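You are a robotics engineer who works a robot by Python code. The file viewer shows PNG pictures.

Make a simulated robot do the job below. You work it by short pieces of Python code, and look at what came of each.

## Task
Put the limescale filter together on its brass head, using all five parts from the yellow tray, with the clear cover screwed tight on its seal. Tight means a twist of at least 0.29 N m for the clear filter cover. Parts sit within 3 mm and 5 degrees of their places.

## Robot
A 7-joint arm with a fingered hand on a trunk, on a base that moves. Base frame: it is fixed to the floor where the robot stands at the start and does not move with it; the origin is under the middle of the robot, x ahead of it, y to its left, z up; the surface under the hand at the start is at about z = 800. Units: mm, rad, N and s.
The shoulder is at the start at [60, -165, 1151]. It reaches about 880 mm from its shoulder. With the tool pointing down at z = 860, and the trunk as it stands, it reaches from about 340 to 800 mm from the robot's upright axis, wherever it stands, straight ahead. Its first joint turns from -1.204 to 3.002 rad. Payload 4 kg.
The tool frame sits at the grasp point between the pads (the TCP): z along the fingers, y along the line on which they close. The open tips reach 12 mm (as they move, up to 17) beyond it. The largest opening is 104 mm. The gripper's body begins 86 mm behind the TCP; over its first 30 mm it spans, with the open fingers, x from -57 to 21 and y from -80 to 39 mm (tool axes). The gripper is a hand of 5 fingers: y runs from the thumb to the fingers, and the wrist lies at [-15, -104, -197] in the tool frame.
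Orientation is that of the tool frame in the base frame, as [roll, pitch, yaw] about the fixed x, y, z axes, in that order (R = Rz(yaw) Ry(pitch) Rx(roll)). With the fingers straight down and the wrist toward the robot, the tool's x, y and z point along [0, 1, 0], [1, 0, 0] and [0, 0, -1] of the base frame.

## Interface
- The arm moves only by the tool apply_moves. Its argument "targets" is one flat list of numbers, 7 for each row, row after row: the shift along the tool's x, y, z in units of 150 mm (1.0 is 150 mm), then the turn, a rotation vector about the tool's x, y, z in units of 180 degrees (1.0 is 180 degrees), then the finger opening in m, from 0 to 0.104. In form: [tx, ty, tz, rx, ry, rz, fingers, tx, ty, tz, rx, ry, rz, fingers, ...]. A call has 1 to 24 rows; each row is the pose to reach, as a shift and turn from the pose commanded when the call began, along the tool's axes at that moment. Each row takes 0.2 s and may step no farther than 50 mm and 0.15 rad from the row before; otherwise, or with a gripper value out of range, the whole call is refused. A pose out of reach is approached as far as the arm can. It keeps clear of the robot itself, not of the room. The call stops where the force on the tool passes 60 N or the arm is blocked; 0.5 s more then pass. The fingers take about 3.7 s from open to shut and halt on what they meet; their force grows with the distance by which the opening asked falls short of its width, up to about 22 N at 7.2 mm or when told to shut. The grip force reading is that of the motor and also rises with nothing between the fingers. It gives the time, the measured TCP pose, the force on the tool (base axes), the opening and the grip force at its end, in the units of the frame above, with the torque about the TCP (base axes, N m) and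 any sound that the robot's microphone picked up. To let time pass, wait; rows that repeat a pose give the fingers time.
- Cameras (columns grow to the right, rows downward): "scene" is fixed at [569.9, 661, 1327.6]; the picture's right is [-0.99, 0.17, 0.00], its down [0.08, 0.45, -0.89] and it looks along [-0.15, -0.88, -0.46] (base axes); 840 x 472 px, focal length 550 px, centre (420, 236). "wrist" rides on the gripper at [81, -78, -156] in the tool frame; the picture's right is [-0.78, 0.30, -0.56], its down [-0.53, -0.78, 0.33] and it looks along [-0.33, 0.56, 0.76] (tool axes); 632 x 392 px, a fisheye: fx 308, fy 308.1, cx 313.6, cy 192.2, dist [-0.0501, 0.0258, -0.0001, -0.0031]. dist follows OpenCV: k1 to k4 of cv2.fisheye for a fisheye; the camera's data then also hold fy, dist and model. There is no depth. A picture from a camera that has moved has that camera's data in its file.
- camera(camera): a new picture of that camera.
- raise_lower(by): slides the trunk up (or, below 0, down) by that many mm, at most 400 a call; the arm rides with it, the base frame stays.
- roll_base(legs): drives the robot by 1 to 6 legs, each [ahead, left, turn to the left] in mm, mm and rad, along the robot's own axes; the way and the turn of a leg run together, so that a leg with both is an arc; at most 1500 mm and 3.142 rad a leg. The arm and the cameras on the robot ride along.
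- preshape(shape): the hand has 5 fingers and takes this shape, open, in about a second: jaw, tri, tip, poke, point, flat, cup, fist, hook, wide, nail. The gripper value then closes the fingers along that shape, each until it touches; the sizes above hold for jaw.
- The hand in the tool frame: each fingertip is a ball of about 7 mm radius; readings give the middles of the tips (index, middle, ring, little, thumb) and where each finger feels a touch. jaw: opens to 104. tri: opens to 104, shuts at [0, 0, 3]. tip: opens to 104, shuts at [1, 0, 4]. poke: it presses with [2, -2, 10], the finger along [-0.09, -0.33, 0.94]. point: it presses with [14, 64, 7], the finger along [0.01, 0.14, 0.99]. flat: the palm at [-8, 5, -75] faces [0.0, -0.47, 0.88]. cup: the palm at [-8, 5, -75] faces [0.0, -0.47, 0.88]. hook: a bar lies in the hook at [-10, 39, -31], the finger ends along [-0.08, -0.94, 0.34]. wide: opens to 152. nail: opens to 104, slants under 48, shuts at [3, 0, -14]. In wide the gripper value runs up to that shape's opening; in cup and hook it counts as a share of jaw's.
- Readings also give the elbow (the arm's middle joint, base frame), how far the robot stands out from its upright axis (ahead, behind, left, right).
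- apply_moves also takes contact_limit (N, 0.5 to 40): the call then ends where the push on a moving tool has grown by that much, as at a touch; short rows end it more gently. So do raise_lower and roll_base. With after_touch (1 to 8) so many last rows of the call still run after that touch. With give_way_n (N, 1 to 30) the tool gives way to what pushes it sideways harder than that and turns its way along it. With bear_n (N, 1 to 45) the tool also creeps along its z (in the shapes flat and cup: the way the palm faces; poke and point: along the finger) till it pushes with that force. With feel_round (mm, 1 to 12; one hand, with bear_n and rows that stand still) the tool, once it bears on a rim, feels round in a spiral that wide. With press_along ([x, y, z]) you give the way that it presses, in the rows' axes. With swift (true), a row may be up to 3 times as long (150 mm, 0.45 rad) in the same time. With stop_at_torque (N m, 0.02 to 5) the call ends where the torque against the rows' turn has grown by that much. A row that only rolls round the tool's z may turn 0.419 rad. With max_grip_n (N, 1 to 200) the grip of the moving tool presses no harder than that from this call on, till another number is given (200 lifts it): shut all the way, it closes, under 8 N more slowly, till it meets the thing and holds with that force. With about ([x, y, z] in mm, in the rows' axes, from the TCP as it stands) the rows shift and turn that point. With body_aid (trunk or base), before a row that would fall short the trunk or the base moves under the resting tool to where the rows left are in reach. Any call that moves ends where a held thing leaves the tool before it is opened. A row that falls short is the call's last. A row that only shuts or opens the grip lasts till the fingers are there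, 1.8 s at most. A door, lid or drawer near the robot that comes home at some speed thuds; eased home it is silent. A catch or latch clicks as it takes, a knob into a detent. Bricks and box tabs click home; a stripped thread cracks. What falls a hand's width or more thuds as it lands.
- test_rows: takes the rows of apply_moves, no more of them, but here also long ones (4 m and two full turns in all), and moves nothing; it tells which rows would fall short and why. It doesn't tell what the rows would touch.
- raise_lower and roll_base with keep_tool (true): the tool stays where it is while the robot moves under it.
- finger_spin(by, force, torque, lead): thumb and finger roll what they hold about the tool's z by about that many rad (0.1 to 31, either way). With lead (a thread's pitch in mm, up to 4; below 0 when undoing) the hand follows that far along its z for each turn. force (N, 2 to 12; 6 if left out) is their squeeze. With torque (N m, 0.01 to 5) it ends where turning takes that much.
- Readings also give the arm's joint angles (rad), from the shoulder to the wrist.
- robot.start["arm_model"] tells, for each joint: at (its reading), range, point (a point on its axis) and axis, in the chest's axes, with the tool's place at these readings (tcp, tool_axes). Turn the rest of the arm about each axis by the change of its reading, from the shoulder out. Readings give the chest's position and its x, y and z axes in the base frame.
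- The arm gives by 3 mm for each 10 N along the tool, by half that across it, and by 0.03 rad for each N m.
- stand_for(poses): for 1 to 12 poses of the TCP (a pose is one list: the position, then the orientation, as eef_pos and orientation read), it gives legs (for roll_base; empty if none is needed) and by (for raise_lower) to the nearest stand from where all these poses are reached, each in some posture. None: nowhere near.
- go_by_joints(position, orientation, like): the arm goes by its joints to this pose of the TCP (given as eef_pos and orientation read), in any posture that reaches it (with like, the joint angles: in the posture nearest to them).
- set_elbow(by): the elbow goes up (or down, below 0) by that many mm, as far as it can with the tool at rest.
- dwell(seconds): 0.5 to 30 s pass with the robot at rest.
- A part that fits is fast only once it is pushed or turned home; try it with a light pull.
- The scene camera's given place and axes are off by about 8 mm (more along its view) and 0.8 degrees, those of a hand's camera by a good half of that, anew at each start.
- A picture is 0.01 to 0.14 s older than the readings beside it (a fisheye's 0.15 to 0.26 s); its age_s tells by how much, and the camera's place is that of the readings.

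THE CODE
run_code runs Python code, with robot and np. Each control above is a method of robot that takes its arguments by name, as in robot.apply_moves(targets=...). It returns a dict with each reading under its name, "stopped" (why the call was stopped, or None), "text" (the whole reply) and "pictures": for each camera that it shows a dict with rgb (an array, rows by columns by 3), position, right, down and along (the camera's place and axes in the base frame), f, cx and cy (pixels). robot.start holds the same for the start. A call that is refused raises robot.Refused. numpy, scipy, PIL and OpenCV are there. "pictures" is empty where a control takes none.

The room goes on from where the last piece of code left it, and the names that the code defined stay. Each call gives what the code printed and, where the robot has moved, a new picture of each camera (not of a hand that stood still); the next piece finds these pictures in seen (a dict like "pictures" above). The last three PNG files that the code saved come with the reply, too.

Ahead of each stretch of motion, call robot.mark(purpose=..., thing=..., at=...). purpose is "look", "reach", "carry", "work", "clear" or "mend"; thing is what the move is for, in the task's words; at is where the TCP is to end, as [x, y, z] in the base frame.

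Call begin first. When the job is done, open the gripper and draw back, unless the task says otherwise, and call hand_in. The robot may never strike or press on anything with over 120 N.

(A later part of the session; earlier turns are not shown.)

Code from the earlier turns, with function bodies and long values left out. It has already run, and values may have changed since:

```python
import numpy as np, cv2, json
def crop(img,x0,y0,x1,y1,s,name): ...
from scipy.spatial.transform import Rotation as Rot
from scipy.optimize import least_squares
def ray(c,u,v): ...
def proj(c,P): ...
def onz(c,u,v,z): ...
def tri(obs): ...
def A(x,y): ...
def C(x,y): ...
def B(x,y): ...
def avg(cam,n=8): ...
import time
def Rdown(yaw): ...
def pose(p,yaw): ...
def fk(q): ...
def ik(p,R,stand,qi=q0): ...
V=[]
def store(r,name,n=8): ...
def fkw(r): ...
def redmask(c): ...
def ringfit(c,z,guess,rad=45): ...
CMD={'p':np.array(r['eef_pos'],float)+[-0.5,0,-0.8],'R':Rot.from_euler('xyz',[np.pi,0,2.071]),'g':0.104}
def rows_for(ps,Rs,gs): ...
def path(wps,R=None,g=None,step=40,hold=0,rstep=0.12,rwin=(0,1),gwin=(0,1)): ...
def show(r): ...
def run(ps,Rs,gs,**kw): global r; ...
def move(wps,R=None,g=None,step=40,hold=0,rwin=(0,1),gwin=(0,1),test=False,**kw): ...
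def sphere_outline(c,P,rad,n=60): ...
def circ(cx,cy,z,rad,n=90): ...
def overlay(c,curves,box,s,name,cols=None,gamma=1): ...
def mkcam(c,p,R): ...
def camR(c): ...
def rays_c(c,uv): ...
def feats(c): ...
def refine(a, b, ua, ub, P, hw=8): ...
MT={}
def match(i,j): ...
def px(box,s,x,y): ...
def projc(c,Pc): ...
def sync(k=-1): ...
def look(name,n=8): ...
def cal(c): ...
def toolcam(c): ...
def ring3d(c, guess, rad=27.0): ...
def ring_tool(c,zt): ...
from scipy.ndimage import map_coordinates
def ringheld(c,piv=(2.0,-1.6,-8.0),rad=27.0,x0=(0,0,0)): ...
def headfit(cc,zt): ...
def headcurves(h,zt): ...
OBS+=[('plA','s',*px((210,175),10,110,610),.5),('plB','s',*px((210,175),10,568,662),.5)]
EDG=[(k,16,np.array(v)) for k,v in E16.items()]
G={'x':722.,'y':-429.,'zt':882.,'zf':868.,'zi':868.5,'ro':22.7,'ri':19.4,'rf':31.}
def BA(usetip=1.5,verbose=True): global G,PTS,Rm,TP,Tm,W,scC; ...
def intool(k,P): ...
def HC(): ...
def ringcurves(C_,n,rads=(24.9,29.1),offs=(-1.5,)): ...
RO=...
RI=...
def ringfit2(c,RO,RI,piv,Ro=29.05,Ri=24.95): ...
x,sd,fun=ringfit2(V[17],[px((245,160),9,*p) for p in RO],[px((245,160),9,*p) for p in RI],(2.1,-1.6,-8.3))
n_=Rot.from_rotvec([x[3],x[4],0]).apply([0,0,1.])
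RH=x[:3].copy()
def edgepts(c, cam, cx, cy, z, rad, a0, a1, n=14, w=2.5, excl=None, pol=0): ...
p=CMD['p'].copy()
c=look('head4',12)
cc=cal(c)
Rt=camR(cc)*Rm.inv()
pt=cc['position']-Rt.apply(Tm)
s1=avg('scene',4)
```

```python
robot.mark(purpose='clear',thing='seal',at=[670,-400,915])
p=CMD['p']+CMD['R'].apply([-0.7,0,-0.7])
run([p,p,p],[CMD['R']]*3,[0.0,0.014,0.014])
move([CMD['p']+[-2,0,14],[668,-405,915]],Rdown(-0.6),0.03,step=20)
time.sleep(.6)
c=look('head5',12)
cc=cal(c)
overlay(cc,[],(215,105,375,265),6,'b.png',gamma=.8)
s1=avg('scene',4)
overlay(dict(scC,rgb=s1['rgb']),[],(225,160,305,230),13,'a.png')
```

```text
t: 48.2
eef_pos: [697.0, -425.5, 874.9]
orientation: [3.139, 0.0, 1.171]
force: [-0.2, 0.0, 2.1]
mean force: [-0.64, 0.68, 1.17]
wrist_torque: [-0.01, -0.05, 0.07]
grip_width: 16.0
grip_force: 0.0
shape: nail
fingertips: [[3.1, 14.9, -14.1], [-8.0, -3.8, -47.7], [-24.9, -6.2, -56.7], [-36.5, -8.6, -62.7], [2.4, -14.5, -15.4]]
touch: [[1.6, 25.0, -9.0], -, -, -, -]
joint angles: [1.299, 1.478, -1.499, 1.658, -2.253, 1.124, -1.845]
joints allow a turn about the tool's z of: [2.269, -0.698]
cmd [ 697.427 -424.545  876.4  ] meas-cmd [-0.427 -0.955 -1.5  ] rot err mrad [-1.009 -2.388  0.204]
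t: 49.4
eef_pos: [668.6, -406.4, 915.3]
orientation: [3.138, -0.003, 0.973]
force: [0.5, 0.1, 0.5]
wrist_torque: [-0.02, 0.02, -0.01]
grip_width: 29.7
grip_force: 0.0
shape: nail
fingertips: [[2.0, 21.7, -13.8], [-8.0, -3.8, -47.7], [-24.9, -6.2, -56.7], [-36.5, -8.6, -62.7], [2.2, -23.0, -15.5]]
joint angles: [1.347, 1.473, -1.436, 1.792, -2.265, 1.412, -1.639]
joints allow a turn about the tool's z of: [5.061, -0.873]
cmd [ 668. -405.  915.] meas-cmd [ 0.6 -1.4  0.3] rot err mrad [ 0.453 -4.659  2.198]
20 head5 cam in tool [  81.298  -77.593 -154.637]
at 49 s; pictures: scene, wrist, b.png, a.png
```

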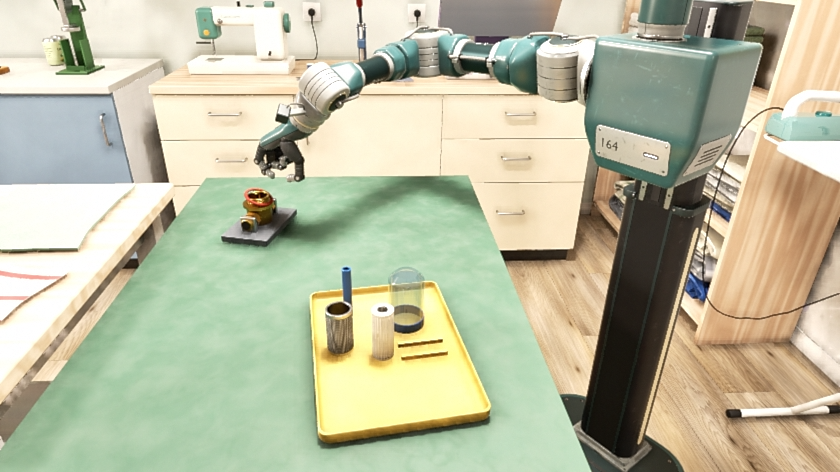

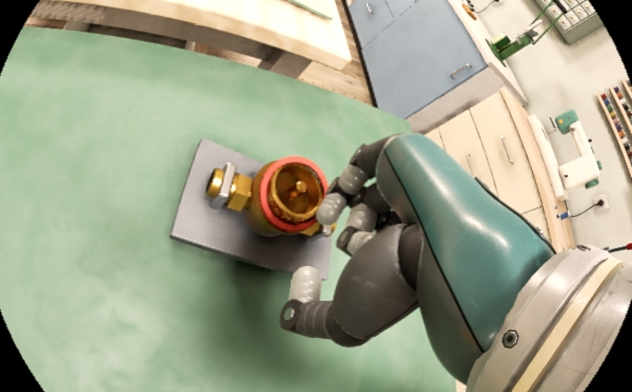

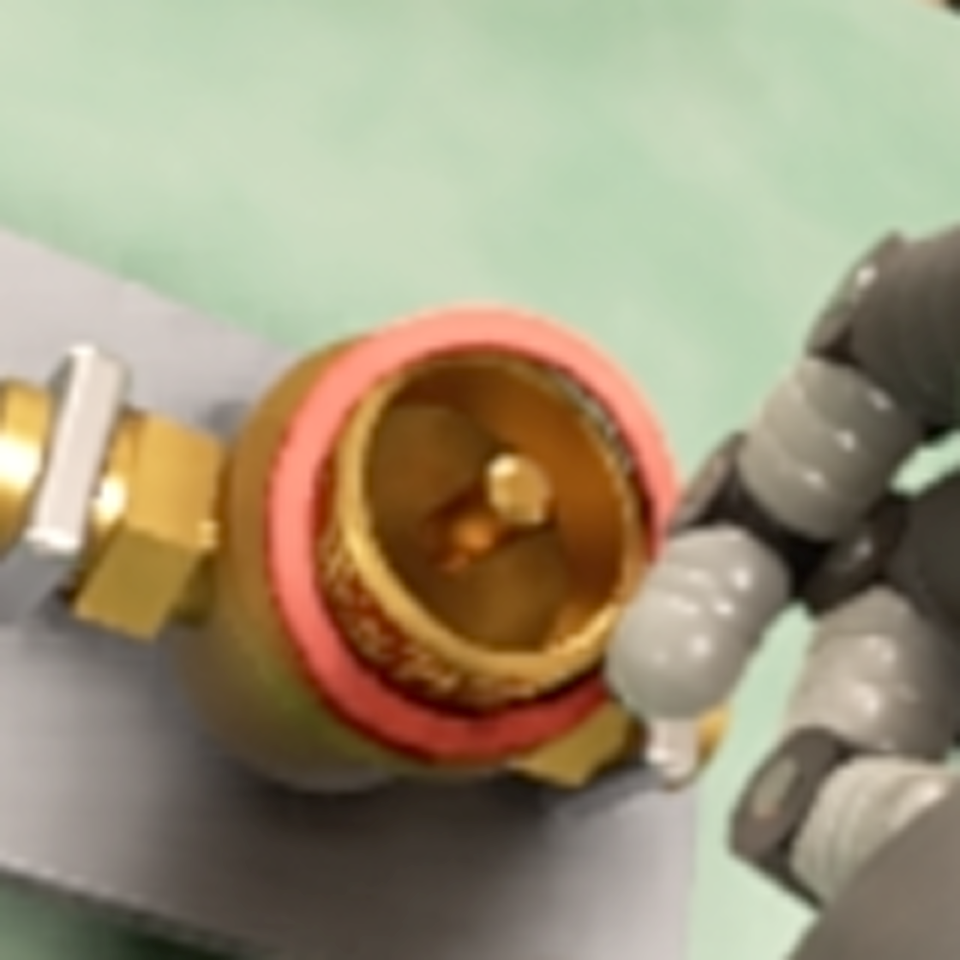

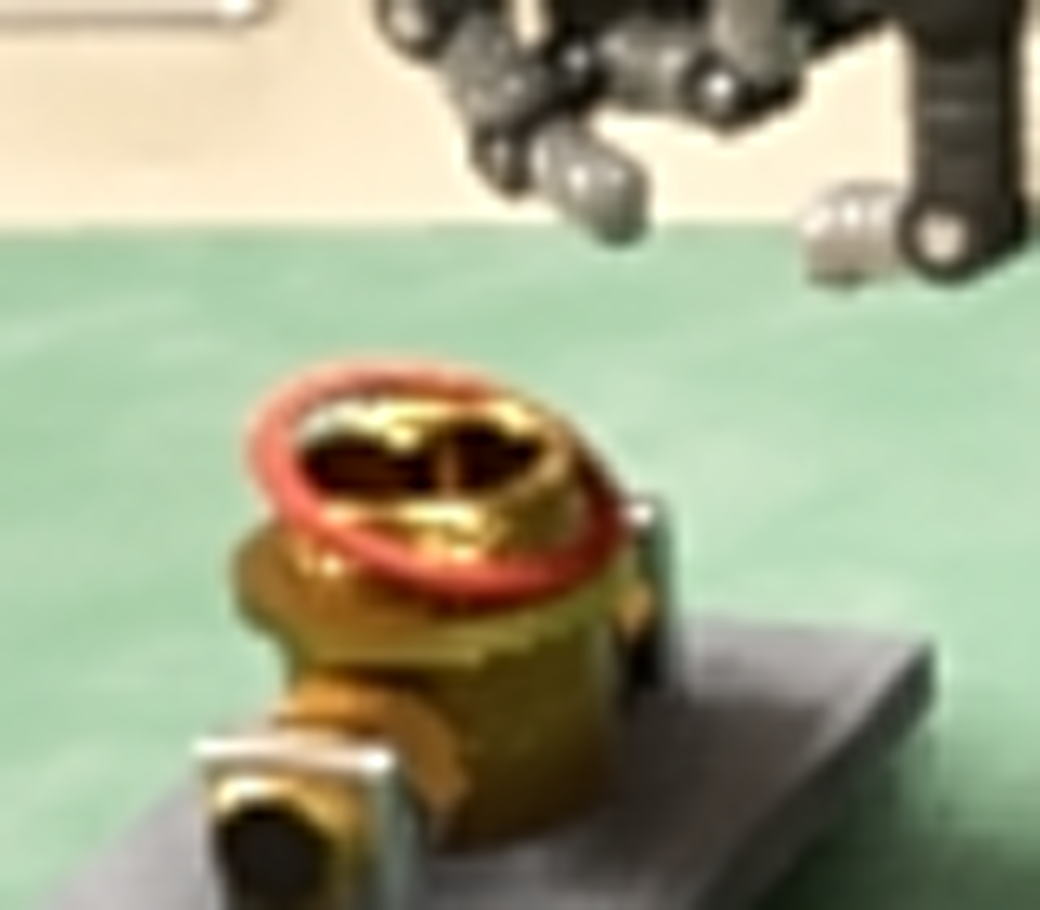

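```python
overlay(V[20],[],(245,145,345,245),10,'a.png',gamma=.8)
overlay(V[20],[],(160,130,280,250),8,'b.png',gamma=.8)
for i,j in [(16,20),(17,20),(0,20),(2,20),(18,20),(19,20)]: print(i,j,len(match(i,j)))
```

```text
16 20 47
17 20 127
0 20 12
2 20 10
18 20 123
19 20 105
at 49 s; pictures: a.png, b.png
```

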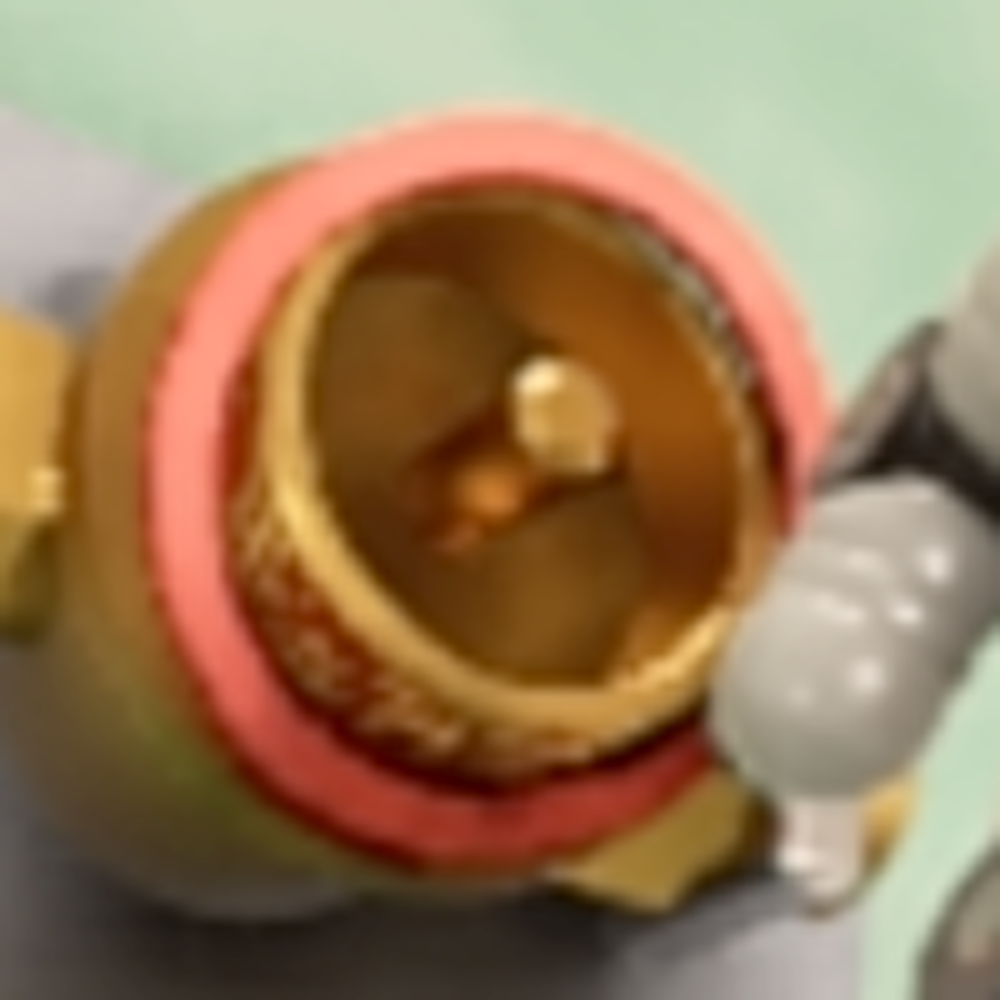

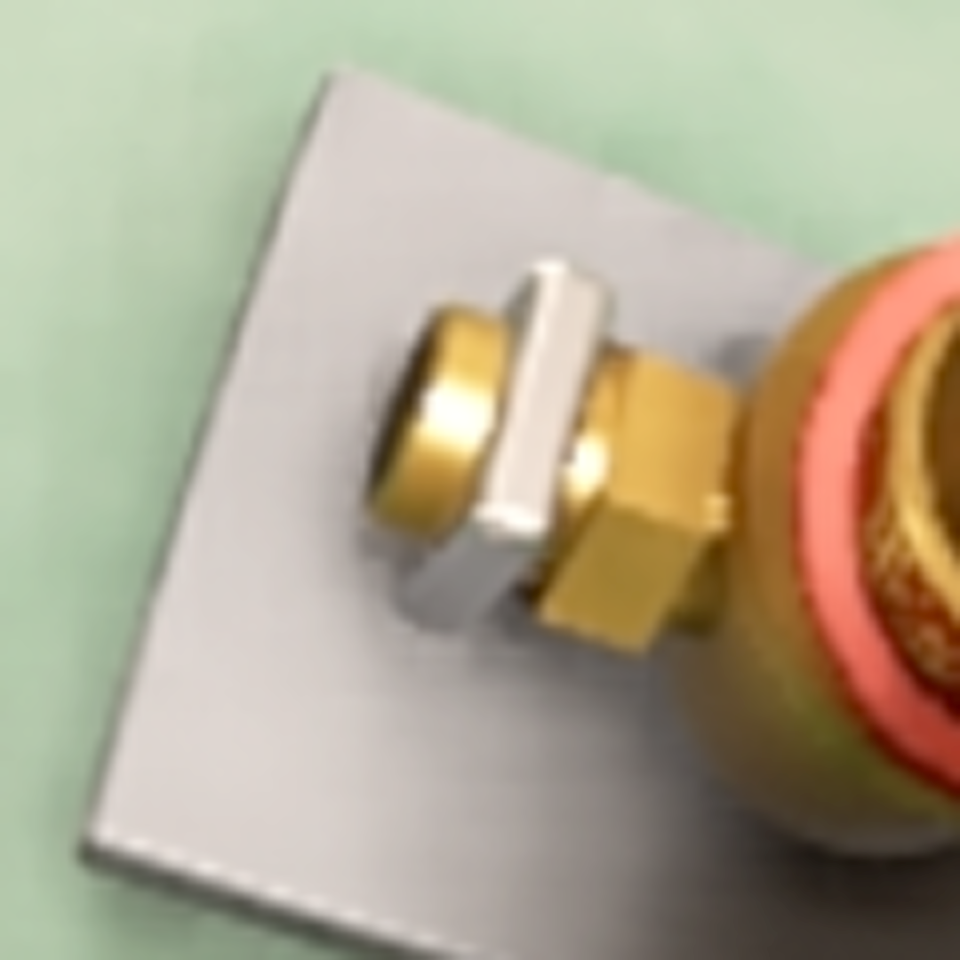

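```python
for n,b in [('plA',(337,62)),('plB',(90,838)),('h1',(632,352)),('h2',(608,502)),('h3',(712,535)),('h4',(540,620)),('h5',(644,655))]:
    OBS.append((n,20,*px((160,130),8,*b),.5))
for k,v in {'fl':[(300,160),(230,185),(160,240),(105,320),(82,420)],'in':[(365,245),(325,300),(310,400),(322,490),(365,580),(440,655),(520,686),(590,688),(660,655),(715,600),(742,510),(725,410),(680,325),(620,262),(540,215),(450,207)]}.items():
    EDG.append((k,20,np.array([px((245,145),10,*p) for p in v])))
for k,v in {'fl':[(280,225),(200,275),(120,350),(75,480),(80,620),(125,750),(200,865),(290,950)],'in':[(380,335),(440,295),(510,286),(580,303),(630,335)],'out':[(480,243),(550,250),(620,280),(660,308)]}.items():
    EDG.append((k,18,np.array([px((255,155),9,*p) for p in v])))
for k in [k for k in MT if 15 in k]: del MT[k]
BA()
o20=[(330,158),(420,115),(510,105),(600,122),(690,175),(770,265),(825,380),(215,260),(165,350),(143,470),(152,590),(205,715),(290,812),(400,868),(500,873),(600,845),(690,788)]
i20=[(400,195),(480,172),(560,178),(640,215),(715,290),(770,390),(790,470),(300,265),(245,350),(222,450),(228,550),(270,660),(350,750),(440,793),(530,795),(620,765)]
sr=[(268,450),(300,400),(380,373),(460,383),(300,510),(370,560),(470,586),(560,572),(605,530),(590,480)]
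do=camR(W[20]).apply(rays_c(W[20],[px((245,145),10,*p) for p in o20]));di=camR(W[20]).apply(rays_c(W[20],[px((245,145),10,*p) for p in i20]));ds=camR(scC).apply(rays_c(scC,[px((225,160),13,*p) for p in sr]))
def f(x):
    C_=x[:3];n=Rot.from_rotvec([x[3],x[4],0]).apply([0,0,1.])
    rr=lambda O,d,o: np.linalg.norm(O+d*(((C_+o*n-O)@n)/(d@n))[:,None]-C_-o*n,axis=1);O=W[20]['position']
    return np.r_[(np.minimum(rr(O,do,-1.5),rr(O,do,1.5))-29.2)/.4,(rr(O,di,1.5)-24.9)/.4,(rr(scC['position'],ds,0)-27)/1.2]
s=least_squares(f,[720,-432,874,0,0]);x=s.x;n=Rot.from_rotvec([x[3],x[4],0]).apply([0,0,1.]);print('ring',x[:3],'rel',x[:3]-[G['x'],G['y'],G['zt']],'n',n,np.degrees(np.arccos(n[2])),s.fun.std())
up=np.array([0,0,1.])-n*n[2];up/=np.linalg.norm(up);RT=(x[:3].copy(),n,up);print('high',x[:3]+27*up,'low',x[:3]-27*up,'dir',np.arctan2(up[1],up[0]))
overlay(W[20],HC()+ringcurves(x[:3],n,offs=(1.5,)),(245,145,345,245),10,'a.png',gamma=.8,cols=[(0,255,255)]*4+[(0,0,255)]*2)
overlay(dict(scC,rgb=s1['rgb']),HC()+ringcurves(x[:3],n,rads=(27,),offs=(0,)),(225,160,305,230),13,'b.png',cols=[(0,255,255)]*4+[(0,0,255)]*2)
```

```text
mount [-4.756  5.85   2.838 -4.215 -1.93   2.029] sd [0.515 0.54  0.835 1.64  1.479 1.68 ] nominal [-0.259  0.132  0.358 -0.867 -0.785  0.309] 
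scene [ 2.197  3.038  3.932 -0.554  8.03  -7.537]
views [[ 2.  -0.2 -0.4  0.9  0.7 -0.9 -0.7]
 [ 3.  -0.3  0.1 -0.5  0.8 -2.2 -1.4]
 [11.   0.3  0.6  0.3 -2.3  0.7  0.6]
 [16.  -0.8 -0.4  0.9 -0.   1.9  1.6]
 [17.   0.  -0.3 -0.3  0.4  0.1  0.3]
 [18.   0.3  0.6  0.   0.4 -0.9  1. ]
 [19.  -0.5  0.  -1.1  0.7  0.3  0.3]
 [20.   1.2 -0.6 -0.7 -0.4 -0.6 -2.2]]
rms 0.8 0.55 0.53 1.07 tips [ 0.5  0.3 -0.8  0.4  0.4  0.1  0.   0.  -0.9  0.5  0.7  0.9  0.3  0.4 -0.1  0.1  0.2 -0.8]
cart [512.17  25.62 883.39] [0.64 0.59 1.39]
mesh [572.71   2.21 874.64] [0.7  0.63 1.35]
plA [ 798.06 -379.13  814.32] [1.26 0.96 2.34]
plB [ 705.63 -344.36  813.16] [0.57 0.71 2.2 ]
ring [532.4  130.7  806.68] [0.58 0.58 1.12]
tube [556.97 -79.59 891.55] [0.75 0.8  1.59]
{'x': (723.72, 0.6), 'y': (-436.28, 1.14), 'zt': (874.99, 1.59), 'zf': (860.53, 1.71), 'zi': (861.13, 1.71), 'ro': (23.58, 0.25), 'ri': (20.28, 0.18), 'rf': (32.47, 0.28)}
ring [ 720.918 -434.343  872.91 ] rel [-2.798  1.938 -2.079] n [-0.347  0.181  0.92 ] 23.015228757329613 1.7524440476137897
high [ 742.962 -445.816  883.466] low [ 698.874 -422.87   862.354] dir -0.47988687424013377
at 49 s; pictures: a.png, b.png
```

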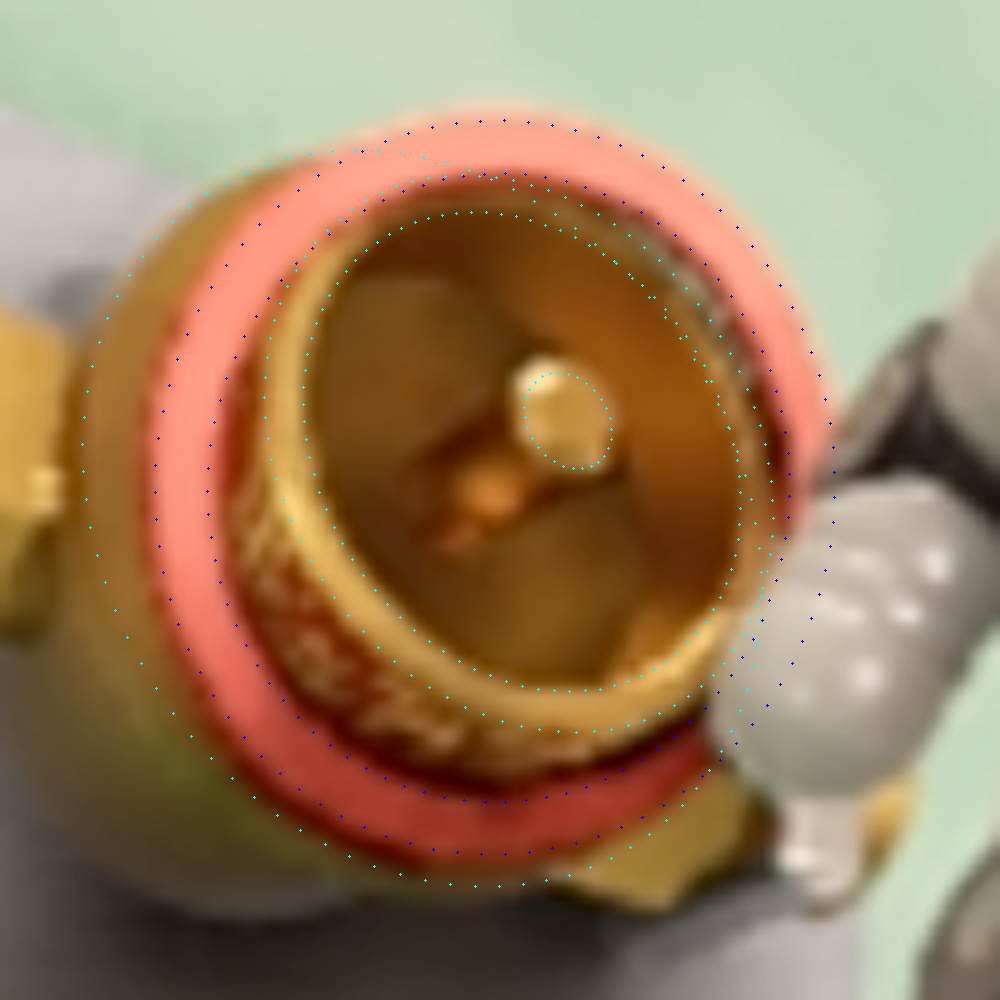

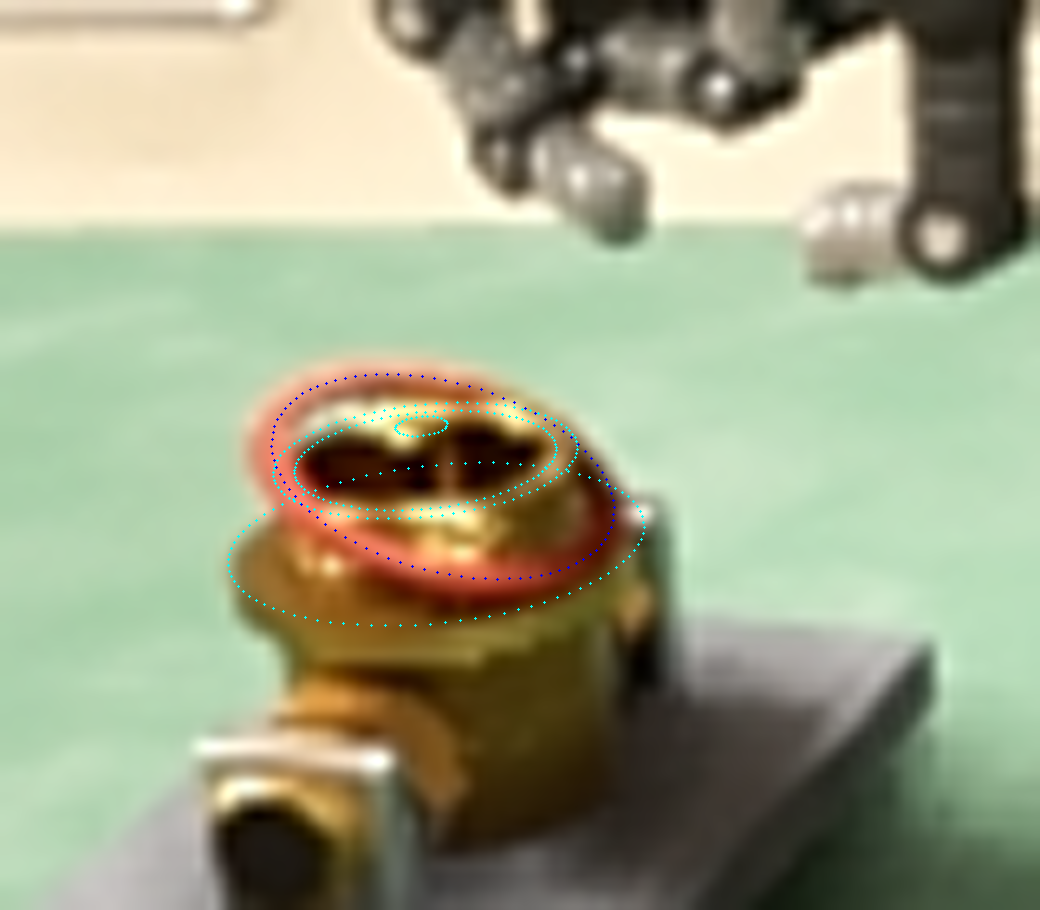

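```python
R=Rdown(-0.48);H=np.array([G['x'],G['y'],G['zt']])
robot.mark(purpose='mend',thing='seal',at=[float(a) for a in H+R.apply([0,-20,-10])])
r=robot.preshape(shape='tri');CMD['g']=0.102
move([H+R.apply([0,19.5-47,-(12+15)])],R,0.080,step=20,gwin=(0,.3),hold=1)
time.sleep(1)
c=look('nudge hover',12);cc=cal(c)
tips=c['p']+c['R'].apply(c['tips']);print(R.inv().apply(tips-H))
overlay(cc,HC()+ringcurves(*RT[:2],offs=(1.5,)),(245,135,385,275),8,'a.png',gamma=.8,cols=[(0,255,255)]*4+[(0,0,255)]*2)
s1=avg('scene',4)
overlay(dict(scC,rgb=s1['rgb']),[],(225,160,305,230),13,'b.png')
```

```text
t: 51.7
eef_pos: [700.1, -424.3, 902.2]
orientation: [3.137, -0.003, 1.092]
force: [-0.7, -0.8, 0.2]
wrist_torque: [-0.02, 0.01, -0.02]
grip_width: 80.6
grip_force: 0.1
shape: tri
fingertips: [[9.0, 47.6, 4.0], [-9.0, 47.6, 4.2], [-25.9, -7.1, -54.4], [-35.9, -8.0, -62.3], [0.0, -47.5, 3.1]]
joint angles: [1.321, 1.466, -1.442, 1.66, -2.243, 1.239, -1.819]
joints allow a turn about the tool's z of: [2.094, -0.698]
cmd [ 699.323 -423.582  901.989] meas-cmd [ 0.777 -0.718  0.211] rot err mrad [ 0.543 -5.459  1.197]
21 nudge hover cam in tool [  80.174  -78.413 -154.422]
[[  8.791  21.127 -23.457]
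 [ -9.209  21.15  -23.203]
 [-26.35  -33.798 -81.5  ]
 [-36.375 -34.722 -89.366]
 [ -0.325 -73.965 -23.893]]
at 52 s; pictures: scene, wrist, a.png, b.png
```

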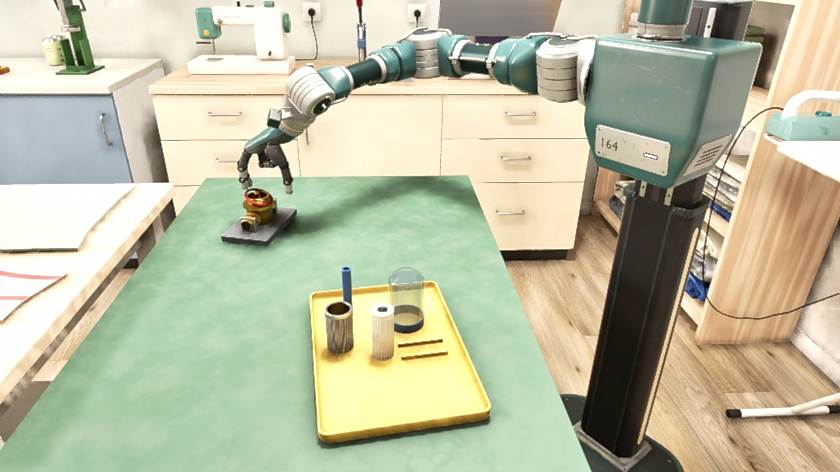

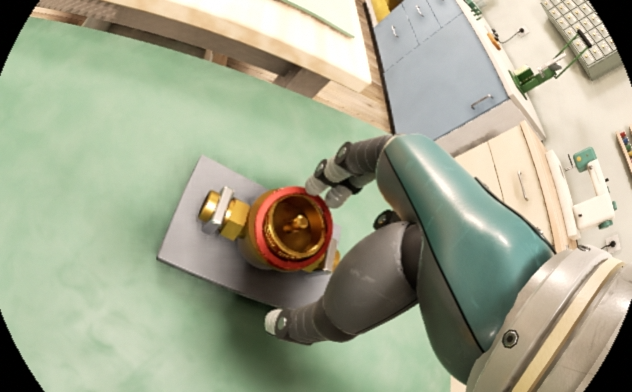

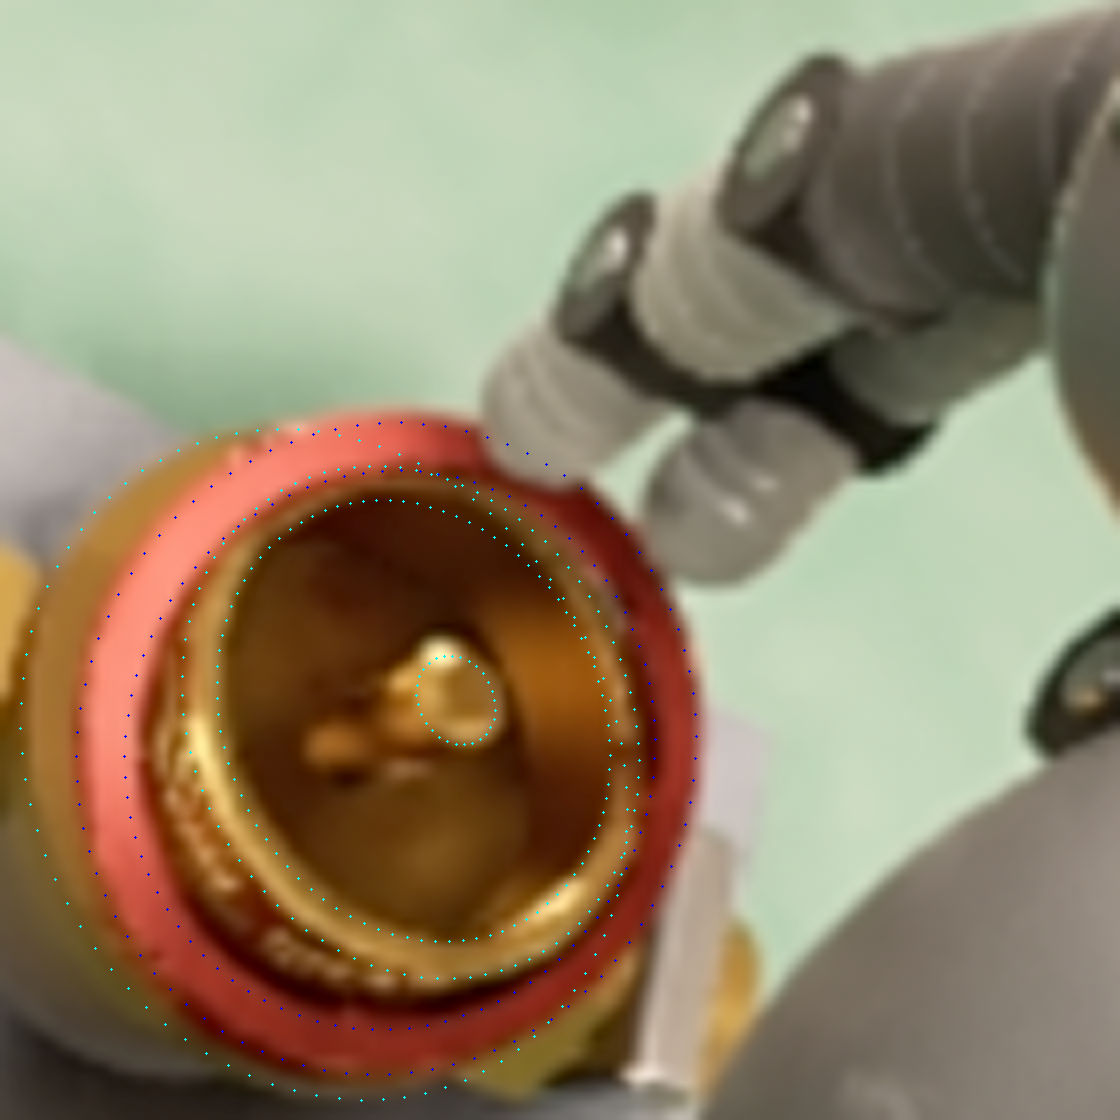

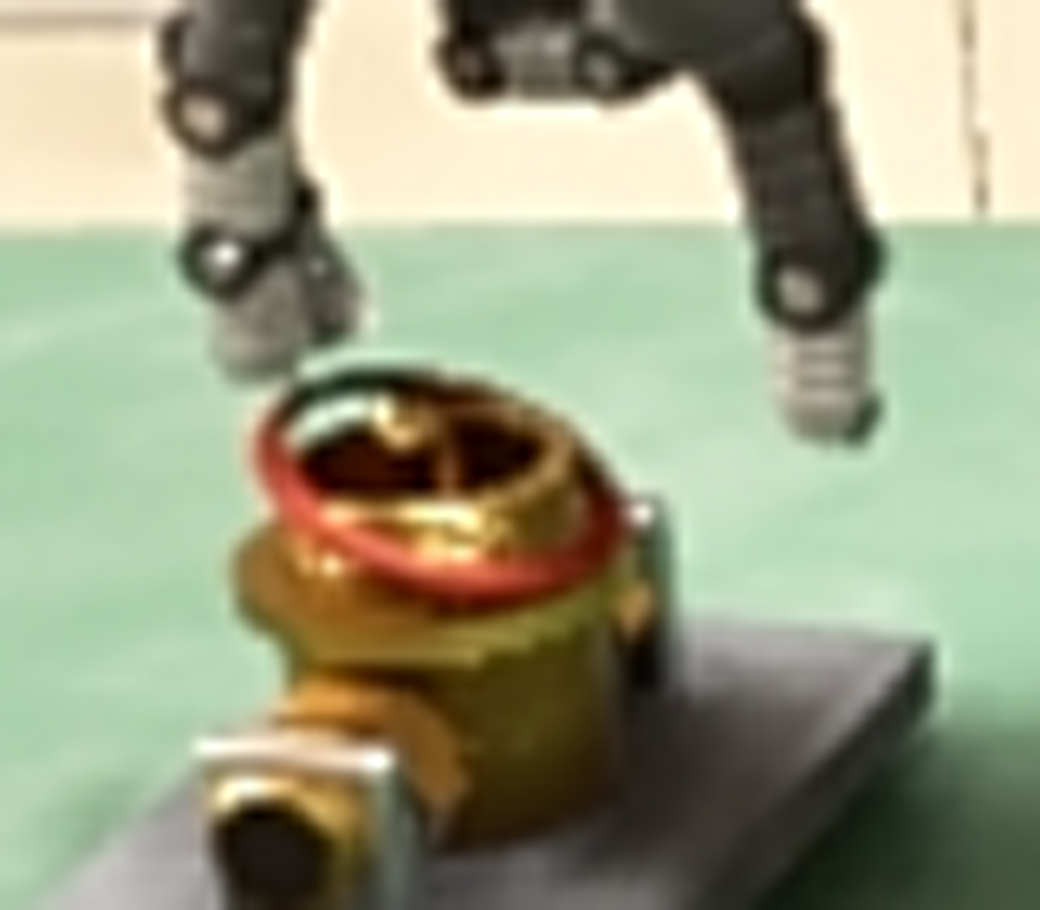

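```python
p0=CMD['p'].copy()
def bp(y,h): return p0+R.apply([0,y-21.1,23.3-h])
pl=[(14,22),(9.8,19),(9.5,15),(10.5,12.5),(14,12),(17.5,11.7),(21,11),(24.5,9.5),(27,7.5),(28.5,5.5)]
run([bp(*a) for a in pl],[R]*len(pl),[0.080]*len(pl),contact_limit=4)
time.sleep(.6)
c=look('nudged',12);cc=cal(c)
tips=c['p']+c['R'].apply(c['tips']);print(R.inv().apply(tips-H))
overlay(cc,[],(245,135,385,275),8,'a.png',gamma=.8)
s1=avg('scene',4)
overlay(dict(scC,rgb=s1['rgb']),[],(225,160,305,230),13,'b.png')
```

```text
t: 53.9
eef_pos: [695.5, -422.5, 889.5]
orientation: [3.138, -0.003, 1.088]
force: [-3.7, 1.0, 0.9]
wrist_torque: [-0.04, 0.02, -0.03]
grip_width: 78.8
grip_force: 0.1
shape: tri
fingertips: [[9.5, 45.8, 4.2], [-8.0, 46.1, 4.7], [-25.9, -7.1, -54.4], [-35.9, -8.0, -62.3], [0.0, -47.5, 3.1]]
touch: [[13.2, 50.0, 8.2], [-12.6, 48.7, 10.4], -, -, -]
joint angles: [1.293, 1.464, -1.449, 1.672, -2.26, 1.222, -1.782]
joints allow a turn about the tool's z of: [2.269, -0.698]
stopped in row 8: the force on the tool changed by as much as was asked; the commanded pose now lies on the row's line, as far along as the tool got
cmd [ 695.5 -422.5  889.5] meas-cmd [0. 0. 0.] rot err mrad [ 0.996 -4.573 -2.802]
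22 nudged cam in tool [  82.221  -79.331 -154.84 ]
[[  8.578  14.45  -10.504]
 [ -8.921  14.703  -9.953]
 [-26.848 -38.759 -68.808]
 [-36.869 -39.716 -76.674]
 [ -0.663 -78.879 -11.241]]
at 54 s; pictures: scene, wrist, a.png, b.png
```

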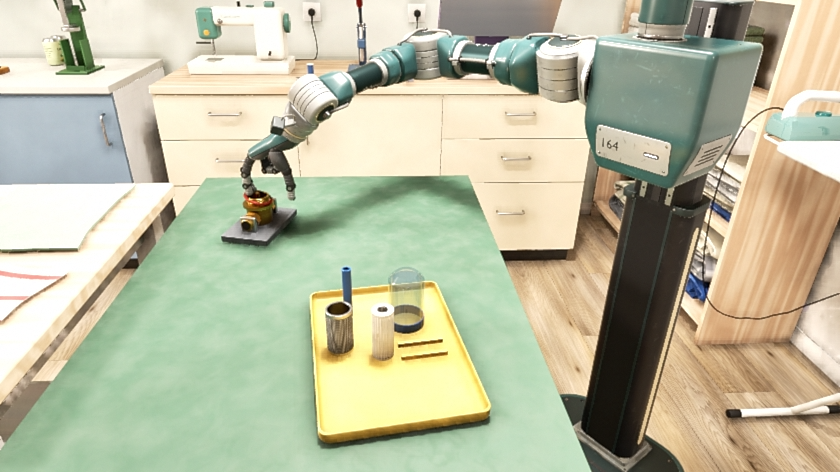

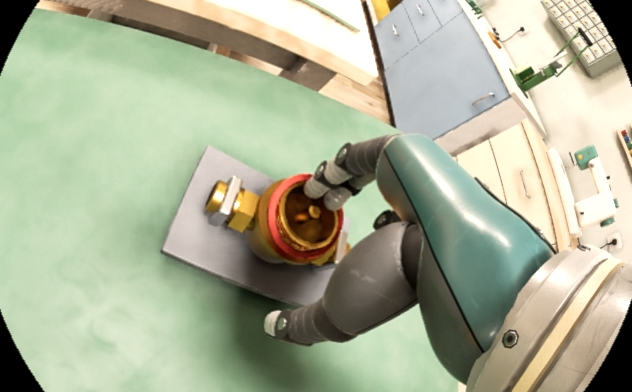

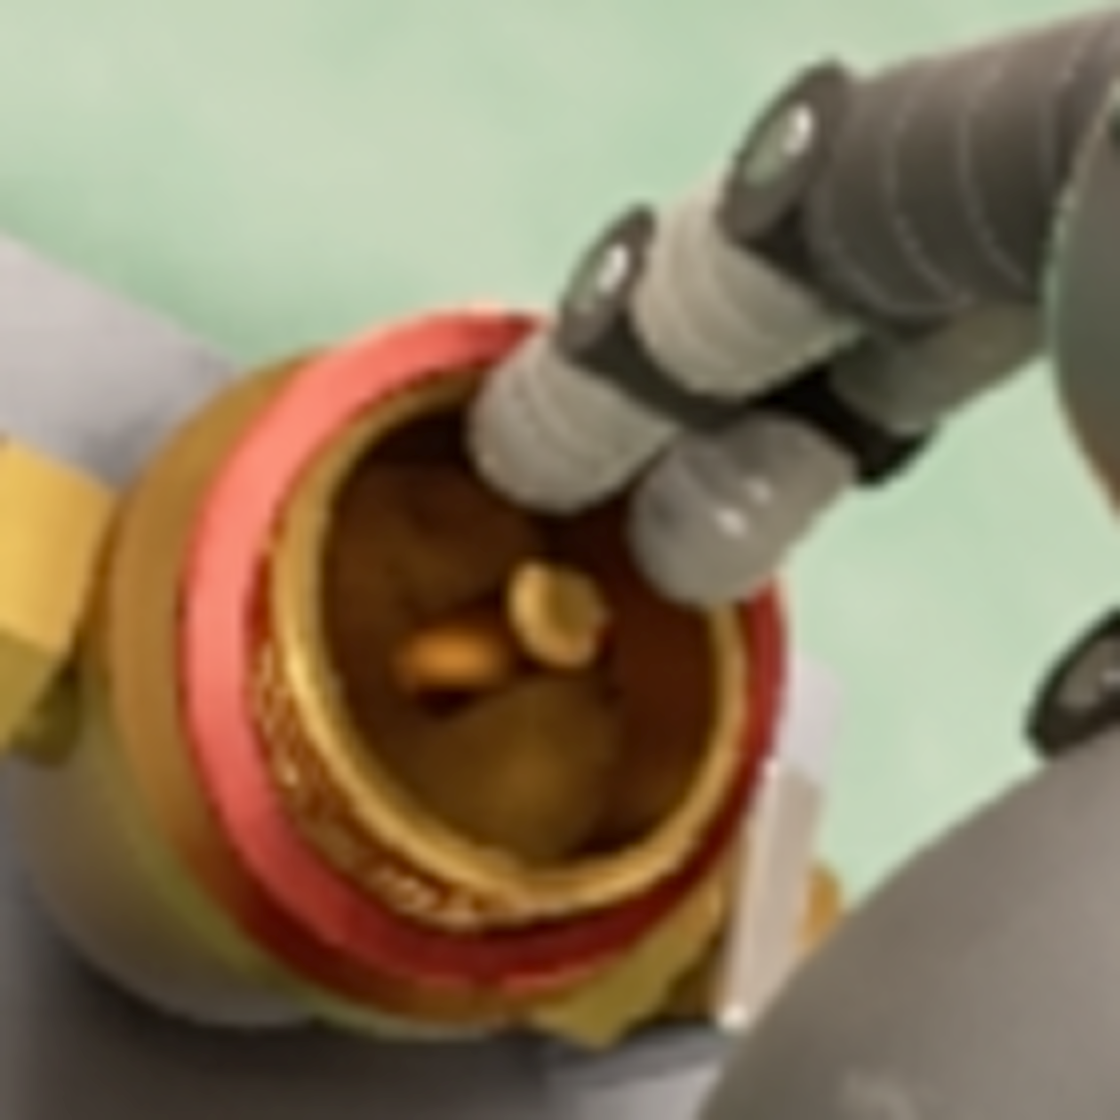

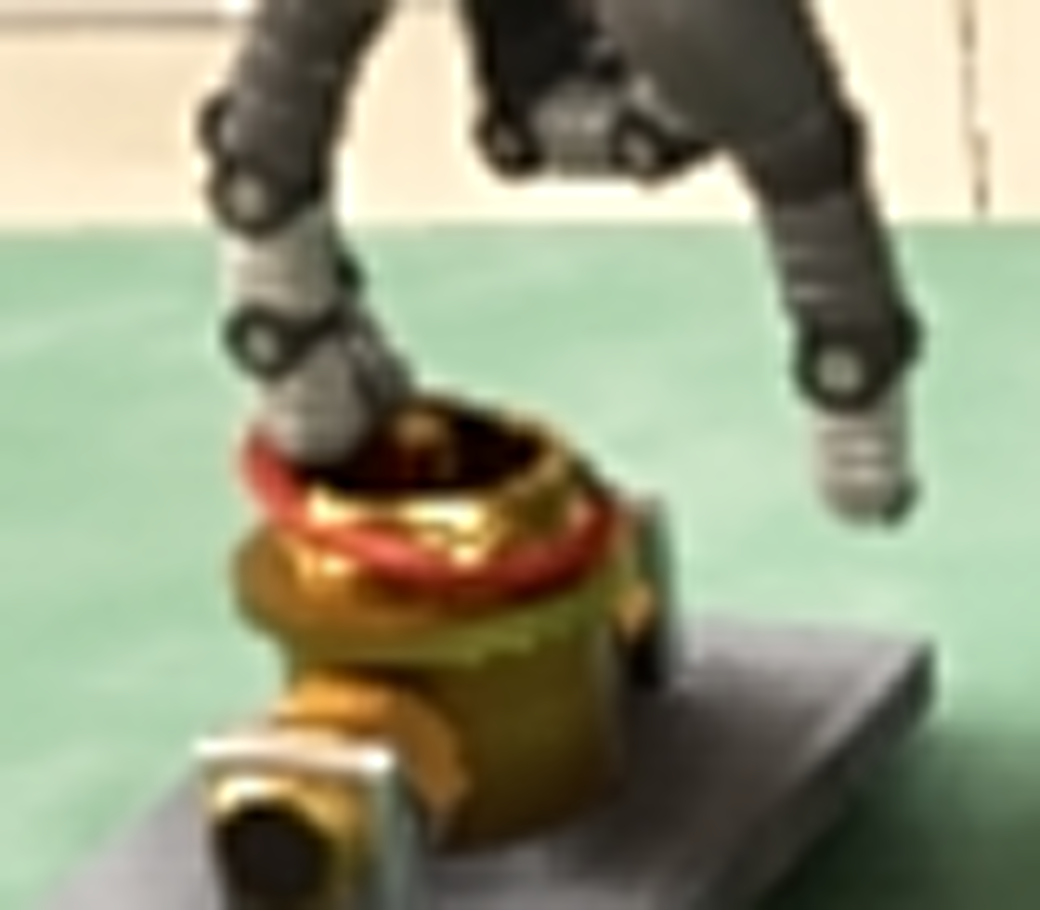

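```python
p0=CMD['p'].copy()
def bp(y,h): return p0+R.apply([0,y-16.5,10.5-h])
pl=[(14.2,10),(13.5,13),(15,17),(20,19.5)]
run([bp(*a) for a in pl],[R]*len(pl),[0.080]*len(pl))
time.sleep(.6)
c=look('nudged2',12);cc=cal(c)
tips=c['p']+c['R'].apply(c['tips']);print(R.inv().apply(tips-H))
overlay(cc,[],(245,135,385,275),8,'a.png',gamma=.8)
s1=avg('scene',4)
overlay(dict(scC,rgb=s1['rgb']),[],(225,160,305,230),13,'b.png')
```

```text
t: 55.1
eef_pos: [699.1, -423.8, 898.3]
orientation: [3.139, -0.003, 1.088]
force: [-0.1, 0.0, 0.3]
wrist_torque: [0.0, 0.02, 0.0]
grip_width: 80.0
grip_force: 0.2
shape: tri
fingertips: [[9.2, 47.7, 3.6], [-7.5, 47.5, 3.0], [-25.9, -7.1, -54.4], [-35.9, -8.0, -62.3], [0.0, -47.5, 3.1]]
joint angles: [1.306, 1.466, -1.435, 1.662, -2.246, 1.237, -1.812]
joints allow a turn about the tool's z of: [2.094, -0.698]
cmd [ 698.604 -424.116  898.5  ] meas-cmd [ 0.496  0.316 -0.2  ] rot err mrad [ 1.459 -3.687 -2.8  ]
23 nudged2 cam in tool [  81.091  -77.764 -155.06 ]
[[  8.781  20.137 -19.863]
 [ -7.92   19.889 -20.412]
 [-26.339 -34.911 -77.615]
 [-36.36  -35.86  -85.482]
 [ -0.154 -75.089 -20.088]]
at 55 s; pictures: scene, wrist, a.png, b.png
```

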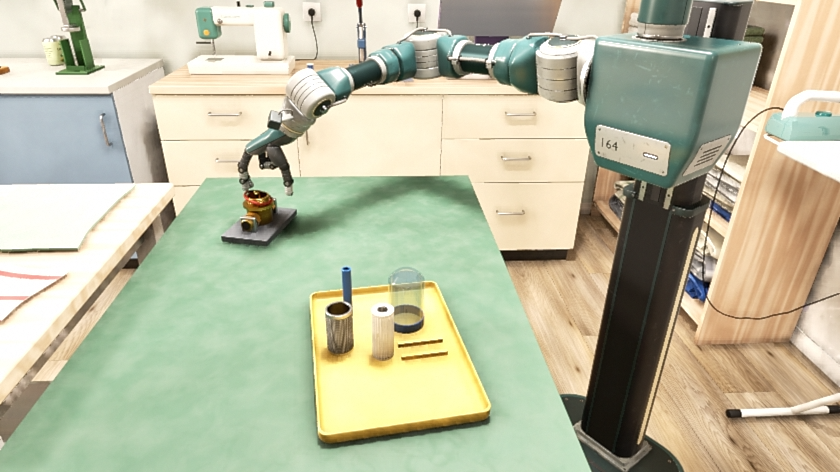

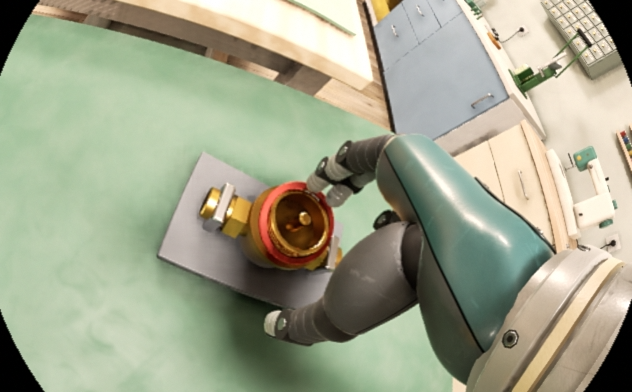

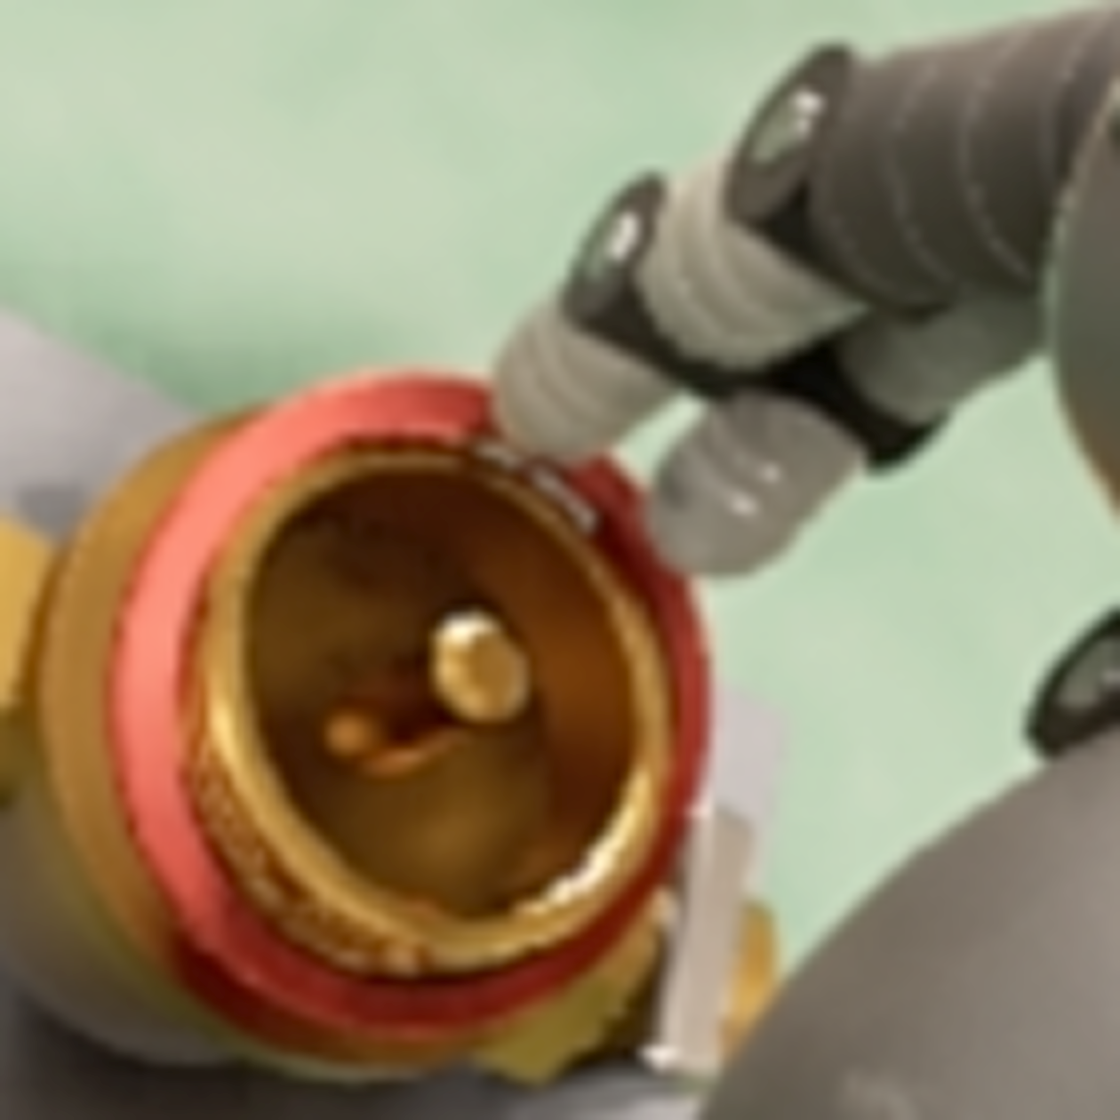

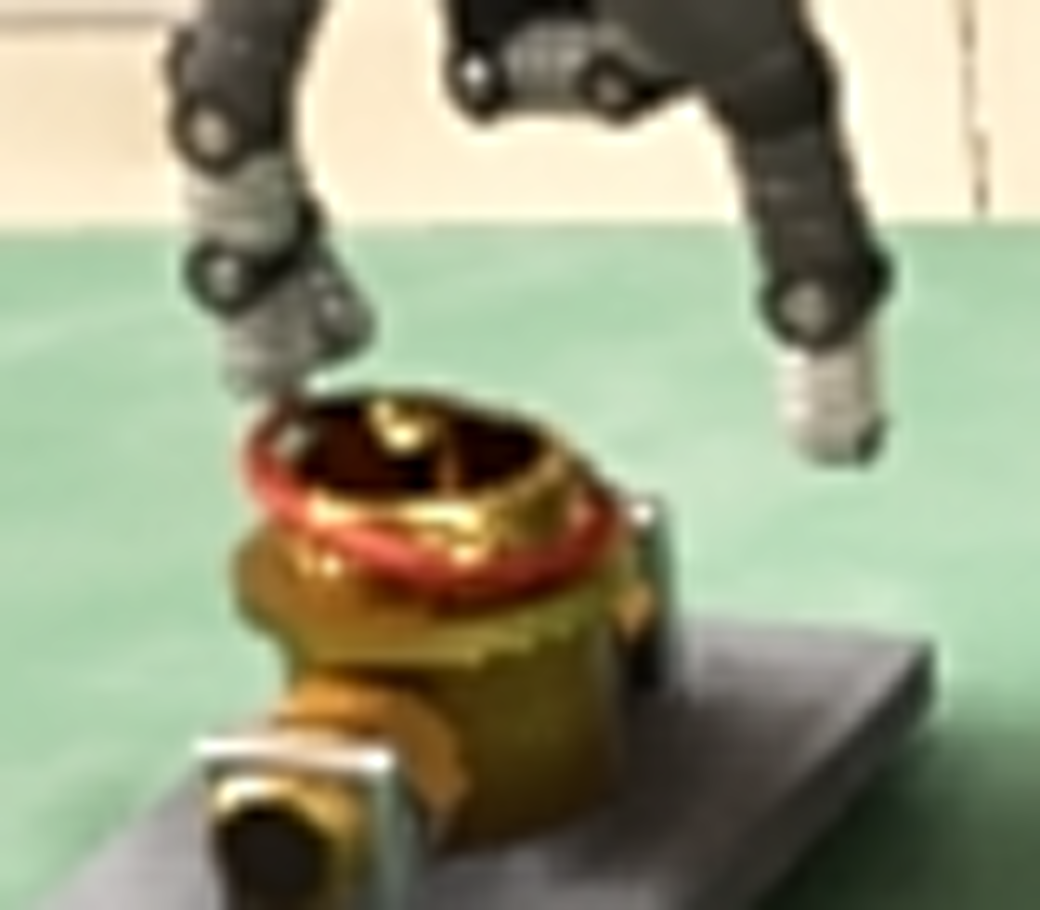

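```python
p0=CMD['p'].copy()
def bp(y,h): return p0+R.apply([-.3,y-20,20.1-h])
pl=[(22,17),(22.7,14),(23.7,12),(25,10),(26.3,8),(27.7,6),(29,4)]
run([bp(*a) for a in pl],[R]*len(pl),[0.080]*len(pl),contact_limit=7)
time.sleep(.6)
c=look('nudged3',12);cc=cal(c)
tips=c['p']+c['R'].apply(c['tips']);print(R.inv().apply(tips-H))
overlay(cc,[],(245,135,385,275),8,'a.png',gamma=.8)
s1=avg('scene',4)
overlay(dict(scC,rgb=s1['rgb']),[],(225,160,305,230),13,'b.png')
```

```text
t: 56.8
eef_pos: [705.6, -427.8, 880.8]
orientation: [3.138, -0.003, 1.088]
force: [0.1, 0.8, 0.6]
wrist_torque: [0.0, -0.01, -0.04]
grip_width: 79.9
grip_force: 0.1
shape: tri
fingertips: [[9.1, 48.0, 2.7], [-9.2, 47.5, 3.6], [-25.9, -7.1, -54.4], [-35.9, -8.0, -62.3], [0.0, -47.5, 3.1]]
joint angles: [1.279, 1.447, -1.447, 1.616, -2.257, 1.189, -1.806]
joints allow a turn about the tool's z of: [2.094, -0.698]
cmd [ 706.449 -428.538  882.4  ] meas-cmd [-0.849  0.738 -1.6  ] rot err mrad [ 0.996 -4.573 -2.802]
24 nudged3 cam in tool [  81.508  -77.251 -157.435]
[[  8.13   28.05   -3.311]
 [-10.165  27.502  -2.354]
 [-26.885 -27.353 -60.108]
 [-36.906 -28.31  -67.974]
 [ -0.7   -67.473  -2.541]]
at 57 s; pictures: scene, wrist, a.png, b.png
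```

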